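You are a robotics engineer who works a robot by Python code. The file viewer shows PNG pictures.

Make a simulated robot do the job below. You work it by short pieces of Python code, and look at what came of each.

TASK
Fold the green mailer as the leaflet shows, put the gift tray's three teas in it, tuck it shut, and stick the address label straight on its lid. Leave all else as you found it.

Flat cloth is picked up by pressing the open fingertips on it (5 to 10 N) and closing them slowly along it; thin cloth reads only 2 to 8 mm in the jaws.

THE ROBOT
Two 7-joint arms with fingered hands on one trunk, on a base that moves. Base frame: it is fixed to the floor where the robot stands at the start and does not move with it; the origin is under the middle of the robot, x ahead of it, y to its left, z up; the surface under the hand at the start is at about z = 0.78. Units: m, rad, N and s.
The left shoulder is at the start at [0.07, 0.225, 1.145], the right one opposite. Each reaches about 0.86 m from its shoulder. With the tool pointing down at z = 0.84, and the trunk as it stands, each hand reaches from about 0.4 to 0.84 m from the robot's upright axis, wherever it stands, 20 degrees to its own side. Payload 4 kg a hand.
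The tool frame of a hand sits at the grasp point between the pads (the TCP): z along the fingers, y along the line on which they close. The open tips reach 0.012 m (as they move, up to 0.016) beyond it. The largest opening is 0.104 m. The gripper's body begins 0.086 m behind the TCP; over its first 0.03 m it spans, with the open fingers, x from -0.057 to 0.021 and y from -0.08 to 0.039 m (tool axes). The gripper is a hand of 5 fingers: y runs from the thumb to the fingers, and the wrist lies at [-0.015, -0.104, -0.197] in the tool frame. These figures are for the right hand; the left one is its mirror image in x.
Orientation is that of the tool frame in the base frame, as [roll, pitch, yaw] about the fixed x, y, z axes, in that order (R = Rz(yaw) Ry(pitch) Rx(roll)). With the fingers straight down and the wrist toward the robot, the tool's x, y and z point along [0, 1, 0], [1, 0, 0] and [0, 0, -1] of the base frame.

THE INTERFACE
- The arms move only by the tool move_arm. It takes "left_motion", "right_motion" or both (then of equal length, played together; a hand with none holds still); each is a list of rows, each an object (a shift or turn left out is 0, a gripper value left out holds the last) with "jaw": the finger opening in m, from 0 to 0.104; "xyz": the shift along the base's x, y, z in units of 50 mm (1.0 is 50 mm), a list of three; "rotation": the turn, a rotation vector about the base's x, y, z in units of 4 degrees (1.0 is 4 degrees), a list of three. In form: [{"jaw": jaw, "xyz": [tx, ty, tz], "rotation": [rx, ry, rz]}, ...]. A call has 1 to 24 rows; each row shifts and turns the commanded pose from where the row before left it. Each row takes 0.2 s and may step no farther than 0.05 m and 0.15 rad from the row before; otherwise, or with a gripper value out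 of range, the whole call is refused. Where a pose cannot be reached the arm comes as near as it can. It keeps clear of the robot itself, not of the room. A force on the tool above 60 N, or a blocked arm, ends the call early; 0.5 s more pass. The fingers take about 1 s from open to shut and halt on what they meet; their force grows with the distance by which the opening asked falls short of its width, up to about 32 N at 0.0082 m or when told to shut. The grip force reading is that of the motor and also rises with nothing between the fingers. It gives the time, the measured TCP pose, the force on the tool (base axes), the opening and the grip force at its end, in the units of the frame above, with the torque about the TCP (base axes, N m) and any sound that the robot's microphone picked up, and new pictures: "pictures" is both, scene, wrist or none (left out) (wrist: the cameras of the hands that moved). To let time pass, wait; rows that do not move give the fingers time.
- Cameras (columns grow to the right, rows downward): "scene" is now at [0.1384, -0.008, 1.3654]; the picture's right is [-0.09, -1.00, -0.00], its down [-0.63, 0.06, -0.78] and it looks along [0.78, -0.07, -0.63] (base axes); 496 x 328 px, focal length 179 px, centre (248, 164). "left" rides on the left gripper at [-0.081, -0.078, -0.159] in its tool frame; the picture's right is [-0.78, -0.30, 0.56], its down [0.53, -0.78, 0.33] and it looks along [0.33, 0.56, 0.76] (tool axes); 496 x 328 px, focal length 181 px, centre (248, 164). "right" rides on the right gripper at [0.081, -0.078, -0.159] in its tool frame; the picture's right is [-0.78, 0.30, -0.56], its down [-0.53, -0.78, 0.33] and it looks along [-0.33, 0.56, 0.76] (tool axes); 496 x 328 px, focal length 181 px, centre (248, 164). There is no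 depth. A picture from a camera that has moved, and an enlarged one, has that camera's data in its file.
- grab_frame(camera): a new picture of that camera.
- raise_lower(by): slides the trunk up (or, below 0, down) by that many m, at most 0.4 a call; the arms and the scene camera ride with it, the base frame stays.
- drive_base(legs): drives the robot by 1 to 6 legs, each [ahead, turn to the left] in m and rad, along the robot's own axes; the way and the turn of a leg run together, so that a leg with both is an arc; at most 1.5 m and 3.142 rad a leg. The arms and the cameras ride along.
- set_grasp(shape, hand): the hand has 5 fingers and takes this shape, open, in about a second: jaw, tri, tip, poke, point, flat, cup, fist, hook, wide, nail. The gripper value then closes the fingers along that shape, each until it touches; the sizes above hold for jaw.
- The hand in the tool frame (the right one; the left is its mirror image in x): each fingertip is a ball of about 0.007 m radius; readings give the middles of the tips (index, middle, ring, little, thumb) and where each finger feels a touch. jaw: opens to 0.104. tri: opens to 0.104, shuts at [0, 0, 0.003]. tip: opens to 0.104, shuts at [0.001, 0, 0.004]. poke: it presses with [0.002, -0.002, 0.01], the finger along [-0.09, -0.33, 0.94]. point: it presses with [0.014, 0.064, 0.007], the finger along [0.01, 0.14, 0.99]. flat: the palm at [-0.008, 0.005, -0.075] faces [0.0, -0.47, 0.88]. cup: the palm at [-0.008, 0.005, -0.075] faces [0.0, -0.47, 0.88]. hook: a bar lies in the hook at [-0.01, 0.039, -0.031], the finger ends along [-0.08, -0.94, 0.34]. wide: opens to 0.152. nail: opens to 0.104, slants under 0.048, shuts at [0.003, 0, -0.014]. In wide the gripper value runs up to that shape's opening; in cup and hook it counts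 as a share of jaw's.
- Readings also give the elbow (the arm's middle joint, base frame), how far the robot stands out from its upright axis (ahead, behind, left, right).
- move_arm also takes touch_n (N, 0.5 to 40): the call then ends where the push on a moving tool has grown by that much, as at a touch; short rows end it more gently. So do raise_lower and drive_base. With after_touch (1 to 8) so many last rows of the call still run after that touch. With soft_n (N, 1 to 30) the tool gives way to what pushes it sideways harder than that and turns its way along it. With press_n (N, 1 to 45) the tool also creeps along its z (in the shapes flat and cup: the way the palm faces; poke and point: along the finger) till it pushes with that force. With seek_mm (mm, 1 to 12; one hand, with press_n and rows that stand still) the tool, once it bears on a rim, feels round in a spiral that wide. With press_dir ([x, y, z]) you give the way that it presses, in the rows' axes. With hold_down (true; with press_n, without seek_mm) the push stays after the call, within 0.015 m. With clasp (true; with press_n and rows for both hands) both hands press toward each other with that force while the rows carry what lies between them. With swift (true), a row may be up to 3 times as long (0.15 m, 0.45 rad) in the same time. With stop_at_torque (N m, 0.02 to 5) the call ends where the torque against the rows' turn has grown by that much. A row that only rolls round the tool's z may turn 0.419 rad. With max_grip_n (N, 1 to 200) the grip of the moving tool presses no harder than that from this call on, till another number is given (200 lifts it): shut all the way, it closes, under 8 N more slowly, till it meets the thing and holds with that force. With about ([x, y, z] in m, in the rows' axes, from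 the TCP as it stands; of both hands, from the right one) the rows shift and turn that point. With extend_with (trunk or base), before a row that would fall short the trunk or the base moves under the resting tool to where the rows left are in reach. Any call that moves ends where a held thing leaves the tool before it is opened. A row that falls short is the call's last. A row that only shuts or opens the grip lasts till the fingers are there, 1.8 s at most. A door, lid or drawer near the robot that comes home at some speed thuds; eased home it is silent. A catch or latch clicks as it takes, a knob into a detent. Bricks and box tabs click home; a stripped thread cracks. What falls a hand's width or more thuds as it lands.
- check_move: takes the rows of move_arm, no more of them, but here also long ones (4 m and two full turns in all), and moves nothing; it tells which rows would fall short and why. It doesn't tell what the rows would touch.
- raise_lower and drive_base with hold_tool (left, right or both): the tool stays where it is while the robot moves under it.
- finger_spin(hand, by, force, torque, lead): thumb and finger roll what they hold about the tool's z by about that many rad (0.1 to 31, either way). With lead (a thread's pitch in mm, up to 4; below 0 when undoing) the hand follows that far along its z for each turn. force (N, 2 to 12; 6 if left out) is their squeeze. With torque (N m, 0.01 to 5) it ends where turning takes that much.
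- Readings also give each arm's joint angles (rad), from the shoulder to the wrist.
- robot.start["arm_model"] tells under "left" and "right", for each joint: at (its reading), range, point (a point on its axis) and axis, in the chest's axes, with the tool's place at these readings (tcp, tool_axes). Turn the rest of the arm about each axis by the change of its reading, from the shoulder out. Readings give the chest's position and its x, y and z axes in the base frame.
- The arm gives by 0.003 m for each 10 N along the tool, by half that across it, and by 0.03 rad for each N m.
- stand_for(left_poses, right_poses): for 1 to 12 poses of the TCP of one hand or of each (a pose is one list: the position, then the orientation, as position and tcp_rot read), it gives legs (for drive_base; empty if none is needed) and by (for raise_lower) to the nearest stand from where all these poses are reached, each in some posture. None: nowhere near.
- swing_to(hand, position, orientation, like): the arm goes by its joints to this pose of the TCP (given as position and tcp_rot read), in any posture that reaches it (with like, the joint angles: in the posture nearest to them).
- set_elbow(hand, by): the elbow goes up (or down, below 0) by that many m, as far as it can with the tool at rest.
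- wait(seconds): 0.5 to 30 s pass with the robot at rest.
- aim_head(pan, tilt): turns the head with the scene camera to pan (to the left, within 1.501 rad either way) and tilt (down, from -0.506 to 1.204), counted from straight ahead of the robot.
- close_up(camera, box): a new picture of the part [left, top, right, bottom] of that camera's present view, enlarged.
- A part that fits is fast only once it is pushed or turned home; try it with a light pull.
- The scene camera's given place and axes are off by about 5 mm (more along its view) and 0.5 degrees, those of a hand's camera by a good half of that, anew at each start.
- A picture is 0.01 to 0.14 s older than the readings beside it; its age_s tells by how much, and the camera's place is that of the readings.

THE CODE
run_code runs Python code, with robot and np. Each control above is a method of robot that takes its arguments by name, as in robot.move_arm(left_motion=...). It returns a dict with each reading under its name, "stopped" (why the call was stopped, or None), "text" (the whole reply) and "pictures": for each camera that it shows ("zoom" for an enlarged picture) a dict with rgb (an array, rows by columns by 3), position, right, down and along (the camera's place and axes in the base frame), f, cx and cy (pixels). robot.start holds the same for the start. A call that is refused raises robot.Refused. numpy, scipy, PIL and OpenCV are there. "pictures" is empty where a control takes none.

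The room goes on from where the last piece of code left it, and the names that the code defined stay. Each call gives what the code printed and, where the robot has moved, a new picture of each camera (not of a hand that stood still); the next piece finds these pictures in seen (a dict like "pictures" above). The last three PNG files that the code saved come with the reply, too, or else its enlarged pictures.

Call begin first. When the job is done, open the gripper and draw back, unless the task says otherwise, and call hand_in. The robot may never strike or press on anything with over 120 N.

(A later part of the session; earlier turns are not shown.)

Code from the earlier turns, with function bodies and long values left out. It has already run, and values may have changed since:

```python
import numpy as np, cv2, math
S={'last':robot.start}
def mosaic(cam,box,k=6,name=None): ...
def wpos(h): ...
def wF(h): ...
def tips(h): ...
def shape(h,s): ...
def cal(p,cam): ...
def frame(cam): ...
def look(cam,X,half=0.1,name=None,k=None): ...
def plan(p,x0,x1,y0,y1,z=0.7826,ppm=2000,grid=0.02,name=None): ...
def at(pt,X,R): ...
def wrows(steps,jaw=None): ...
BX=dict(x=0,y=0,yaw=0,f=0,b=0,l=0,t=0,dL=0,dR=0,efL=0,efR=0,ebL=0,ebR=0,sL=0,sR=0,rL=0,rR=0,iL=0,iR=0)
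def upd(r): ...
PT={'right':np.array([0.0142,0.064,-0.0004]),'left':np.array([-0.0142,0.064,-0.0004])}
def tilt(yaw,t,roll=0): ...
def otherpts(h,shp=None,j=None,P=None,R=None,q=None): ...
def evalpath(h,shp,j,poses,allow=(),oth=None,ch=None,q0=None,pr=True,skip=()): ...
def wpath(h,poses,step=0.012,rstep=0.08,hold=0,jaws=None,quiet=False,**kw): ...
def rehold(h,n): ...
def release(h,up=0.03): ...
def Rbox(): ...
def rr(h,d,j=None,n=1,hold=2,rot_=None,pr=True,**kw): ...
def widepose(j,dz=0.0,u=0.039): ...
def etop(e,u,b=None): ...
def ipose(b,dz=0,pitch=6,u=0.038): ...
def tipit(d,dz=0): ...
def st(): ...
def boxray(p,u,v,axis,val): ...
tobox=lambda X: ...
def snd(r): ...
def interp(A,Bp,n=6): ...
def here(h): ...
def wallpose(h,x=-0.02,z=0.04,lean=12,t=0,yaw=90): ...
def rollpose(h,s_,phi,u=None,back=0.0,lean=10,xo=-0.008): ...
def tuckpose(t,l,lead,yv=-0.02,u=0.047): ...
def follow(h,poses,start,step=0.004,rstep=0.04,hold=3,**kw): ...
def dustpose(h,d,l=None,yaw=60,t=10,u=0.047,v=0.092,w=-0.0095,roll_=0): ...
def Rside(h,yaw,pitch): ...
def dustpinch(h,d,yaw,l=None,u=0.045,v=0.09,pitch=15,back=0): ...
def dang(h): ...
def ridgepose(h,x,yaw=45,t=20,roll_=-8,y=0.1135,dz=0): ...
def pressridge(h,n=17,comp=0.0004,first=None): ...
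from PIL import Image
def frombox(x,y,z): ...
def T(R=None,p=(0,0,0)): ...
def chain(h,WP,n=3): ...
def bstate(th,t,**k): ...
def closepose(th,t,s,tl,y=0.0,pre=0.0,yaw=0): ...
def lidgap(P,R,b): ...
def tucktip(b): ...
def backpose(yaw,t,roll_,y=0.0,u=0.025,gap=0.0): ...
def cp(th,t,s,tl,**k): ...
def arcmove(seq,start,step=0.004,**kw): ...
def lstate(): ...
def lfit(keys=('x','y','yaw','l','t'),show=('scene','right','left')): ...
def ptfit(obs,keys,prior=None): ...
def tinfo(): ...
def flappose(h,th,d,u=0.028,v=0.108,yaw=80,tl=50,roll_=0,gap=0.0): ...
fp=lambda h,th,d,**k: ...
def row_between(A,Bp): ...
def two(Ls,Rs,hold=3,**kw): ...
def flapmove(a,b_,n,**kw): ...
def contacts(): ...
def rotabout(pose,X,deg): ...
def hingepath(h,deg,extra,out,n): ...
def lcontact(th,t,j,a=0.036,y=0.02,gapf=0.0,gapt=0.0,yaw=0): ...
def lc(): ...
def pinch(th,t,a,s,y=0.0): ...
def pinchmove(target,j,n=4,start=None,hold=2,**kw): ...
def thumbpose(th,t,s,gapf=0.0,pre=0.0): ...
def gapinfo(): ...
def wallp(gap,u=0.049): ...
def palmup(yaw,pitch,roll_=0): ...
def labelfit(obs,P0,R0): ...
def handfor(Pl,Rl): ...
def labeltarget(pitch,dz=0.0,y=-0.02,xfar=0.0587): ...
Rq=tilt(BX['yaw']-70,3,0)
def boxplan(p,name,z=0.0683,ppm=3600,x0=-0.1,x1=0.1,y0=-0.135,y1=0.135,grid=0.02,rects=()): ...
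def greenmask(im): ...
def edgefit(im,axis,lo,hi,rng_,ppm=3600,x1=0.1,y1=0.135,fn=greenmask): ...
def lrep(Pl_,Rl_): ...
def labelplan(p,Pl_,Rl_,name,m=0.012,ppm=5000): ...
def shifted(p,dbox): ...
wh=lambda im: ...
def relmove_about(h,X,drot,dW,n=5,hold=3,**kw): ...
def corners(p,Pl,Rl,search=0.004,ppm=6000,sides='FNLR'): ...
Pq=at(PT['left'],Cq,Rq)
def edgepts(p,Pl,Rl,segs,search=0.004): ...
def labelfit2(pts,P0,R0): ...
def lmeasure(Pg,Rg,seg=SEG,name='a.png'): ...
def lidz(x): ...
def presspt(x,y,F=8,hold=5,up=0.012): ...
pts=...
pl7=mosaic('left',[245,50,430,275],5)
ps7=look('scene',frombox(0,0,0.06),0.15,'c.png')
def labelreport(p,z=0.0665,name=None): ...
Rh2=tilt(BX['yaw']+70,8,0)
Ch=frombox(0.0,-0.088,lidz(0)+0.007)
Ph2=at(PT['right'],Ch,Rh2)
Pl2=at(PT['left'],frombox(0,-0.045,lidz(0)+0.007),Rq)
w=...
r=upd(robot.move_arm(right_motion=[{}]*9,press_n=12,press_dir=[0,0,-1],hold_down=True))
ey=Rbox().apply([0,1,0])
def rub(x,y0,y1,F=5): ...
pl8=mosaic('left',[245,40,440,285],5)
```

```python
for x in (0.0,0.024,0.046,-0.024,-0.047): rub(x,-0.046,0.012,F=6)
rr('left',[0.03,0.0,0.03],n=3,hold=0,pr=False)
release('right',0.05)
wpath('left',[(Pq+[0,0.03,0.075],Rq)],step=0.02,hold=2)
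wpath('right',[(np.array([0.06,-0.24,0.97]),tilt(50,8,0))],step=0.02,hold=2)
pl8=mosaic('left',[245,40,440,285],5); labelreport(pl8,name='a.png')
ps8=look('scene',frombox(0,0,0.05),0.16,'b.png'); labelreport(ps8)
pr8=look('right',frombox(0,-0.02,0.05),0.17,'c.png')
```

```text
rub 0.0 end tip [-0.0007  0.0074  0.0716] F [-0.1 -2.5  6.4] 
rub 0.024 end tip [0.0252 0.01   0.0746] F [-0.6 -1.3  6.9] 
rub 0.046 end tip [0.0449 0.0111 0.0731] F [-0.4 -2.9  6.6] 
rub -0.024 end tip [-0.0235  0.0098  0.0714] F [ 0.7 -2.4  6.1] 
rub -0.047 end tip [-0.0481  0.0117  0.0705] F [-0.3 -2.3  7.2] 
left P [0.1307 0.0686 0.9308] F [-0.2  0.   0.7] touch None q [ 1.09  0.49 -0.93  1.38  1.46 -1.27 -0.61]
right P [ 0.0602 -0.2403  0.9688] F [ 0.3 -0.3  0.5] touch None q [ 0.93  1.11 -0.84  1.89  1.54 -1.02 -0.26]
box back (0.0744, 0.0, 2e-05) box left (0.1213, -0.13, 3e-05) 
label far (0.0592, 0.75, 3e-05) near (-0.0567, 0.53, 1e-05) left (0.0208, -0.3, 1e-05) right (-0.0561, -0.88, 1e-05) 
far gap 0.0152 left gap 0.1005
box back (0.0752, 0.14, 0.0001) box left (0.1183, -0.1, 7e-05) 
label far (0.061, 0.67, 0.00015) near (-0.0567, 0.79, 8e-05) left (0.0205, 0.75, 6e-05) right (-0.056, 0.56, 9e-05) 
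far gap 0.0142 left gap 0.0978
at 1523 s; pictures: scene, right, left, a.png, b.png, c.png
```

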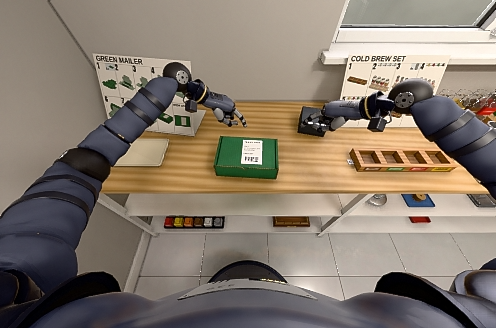

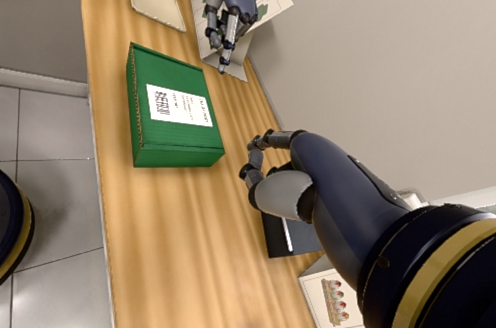

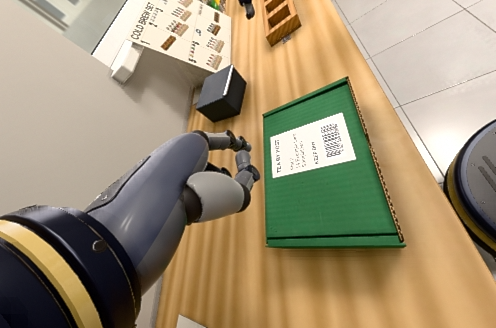

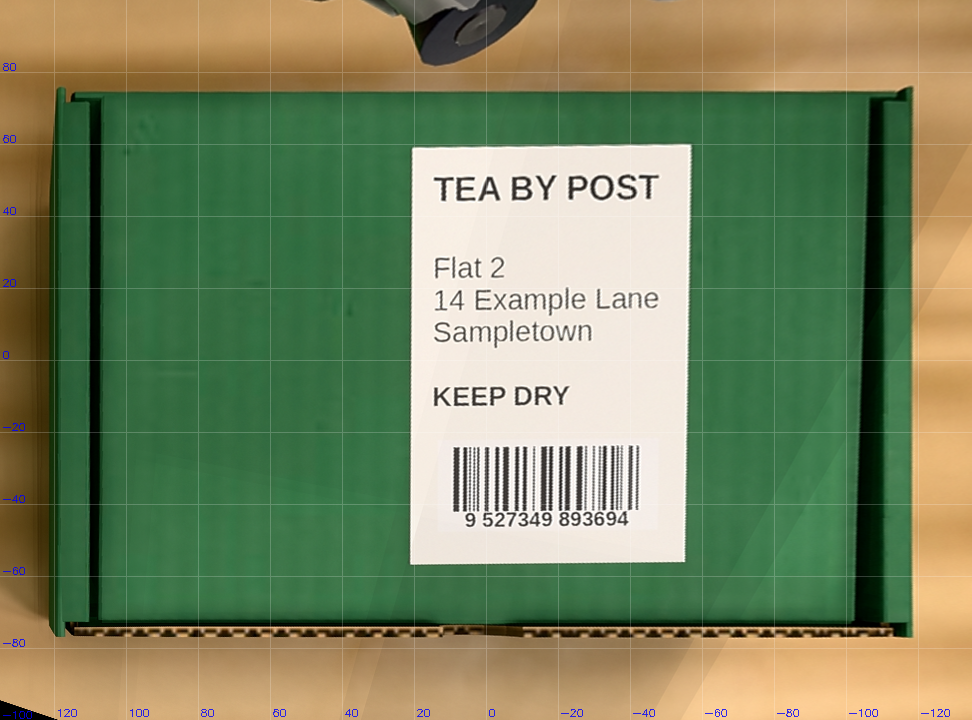

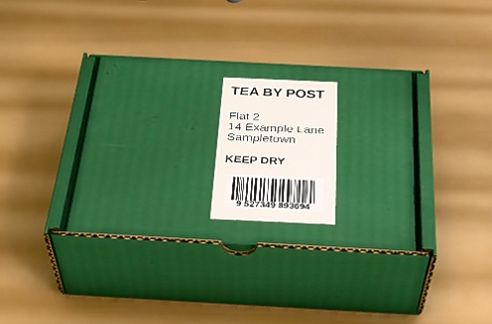

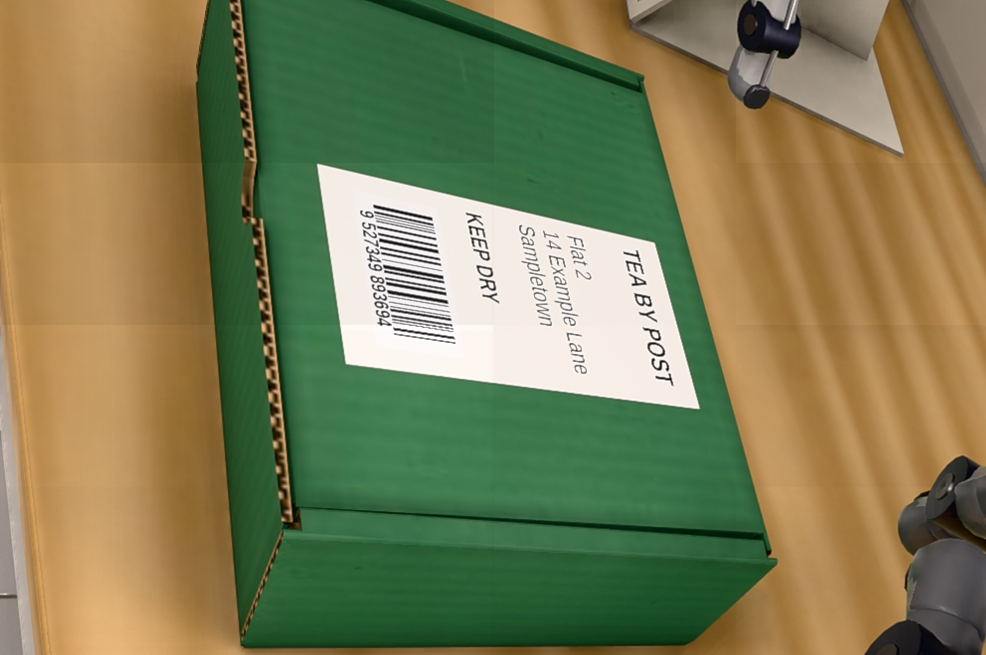

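```python
wpath('left',[(np.array([0.06,0.16,0.99]),tilt(-45,8,0)),(np.array([0.0,0.27,1.0]),tilt(-15,10,0))],step=0.025,rstep=0.1,hold=1)
wpath('right',[(np.array([0.0,-0.27,1.0]),tilt(15,10,0))],step=0.025,rstep=0.1,hold=1)
shape('left','jaw'); shape('right','jaw')
pk=look('left',(0.26,0.28,0.84),0.12,'c.png')
r=upd(robot.drive_base(legs=[[-0.15,0]])); print(r['stopped'])
r=upd(robot.wait(seconds=30)); snd(r)
print(np.round(wpos('left'),3),np.round(wpos('right'),3),S['left_finger_gap'],S['right_finger_gap'])
ps9=look('scene',frombox(0,0,0.05),0.16,'b.png'); labelreport(ps9)
p0=robot.start['pictures']['scene']; p0=cal(p0,'scene') if 'cal' in globals() else p0
pn=frame('scene')
a=plan(p0,-0.08,0.5,-1.1,0.72,z=0.79,ppm=620,grid=0); b=plan(pn,-0.08,0.5,-1.1,0.72,z=0.79,ppm=620,grid=0)
Image.fromarray(np.vstack([a,b])).save('a.png')
```

```text
left P [0.0034 0.2696 0.998 ] F [0.2 0.1 0.5] touch None q [ 0.73  1.37 -0.66  2.32  1.02 -1.07  0.7 ]
right P [-0.001  -0.2699  1.0007] F [0.  0.2 0.1] touch None q [ 0.86  1.37 -0.78  2.35  1.   -1.09  0.76]
None
[-0.146  0.27   0.997] [-0.151 -0.271  1.   ] 0.1038 0.0979
box back (0.0756, 0.13, 0.00012) box left (0.1179, -0.11, 8e-05) 
label far (0.0617, 0.67, 0.00017) near (-0.0572, 0.93, 9e-05) left (0.0202, 0.71, 9e-05) right (-0.0563, 0.59, 0.00011) 
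far gap 0.0139 left gap 0.0977
at 1563 s; pictures: scene, right, left, c.png, b.png, a.png
```

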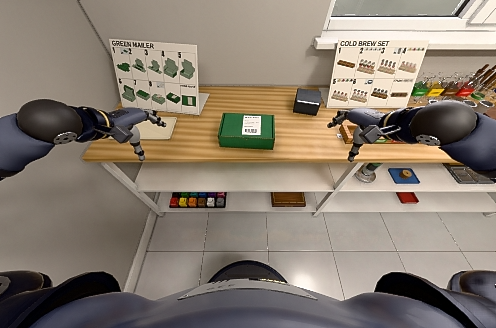

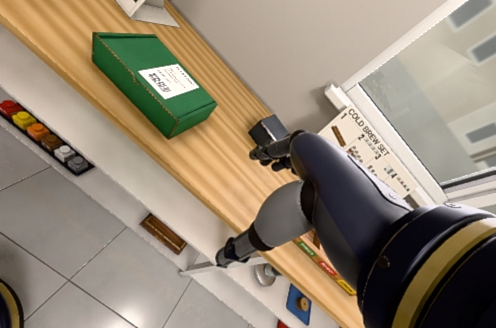

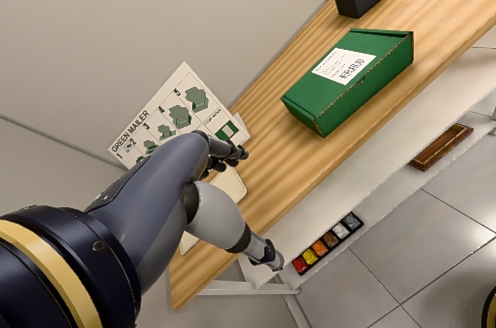

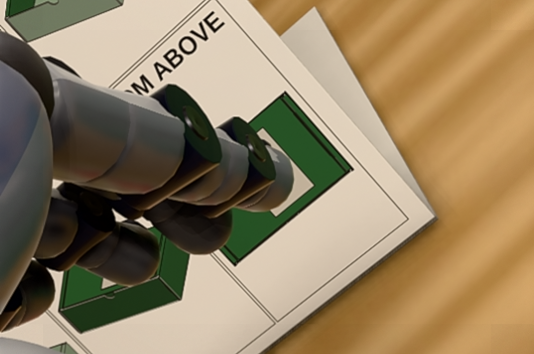

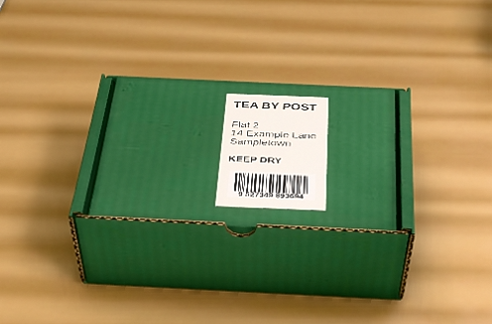

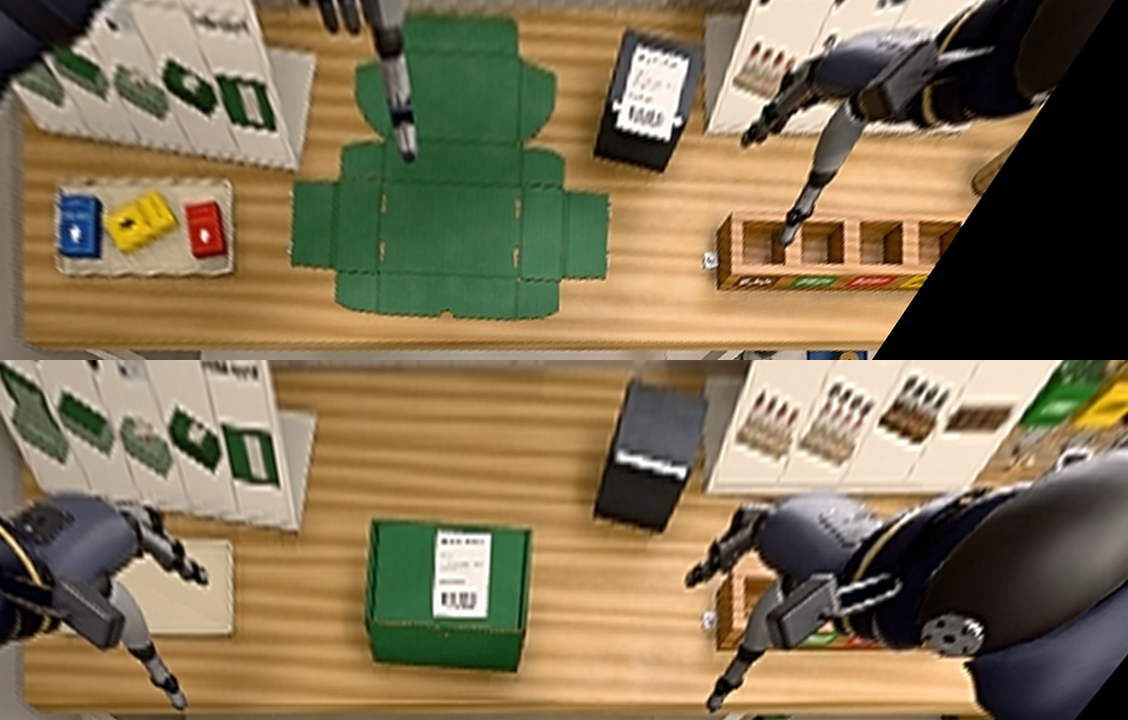

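Request:
hand_in()

```text
Handed in.
```

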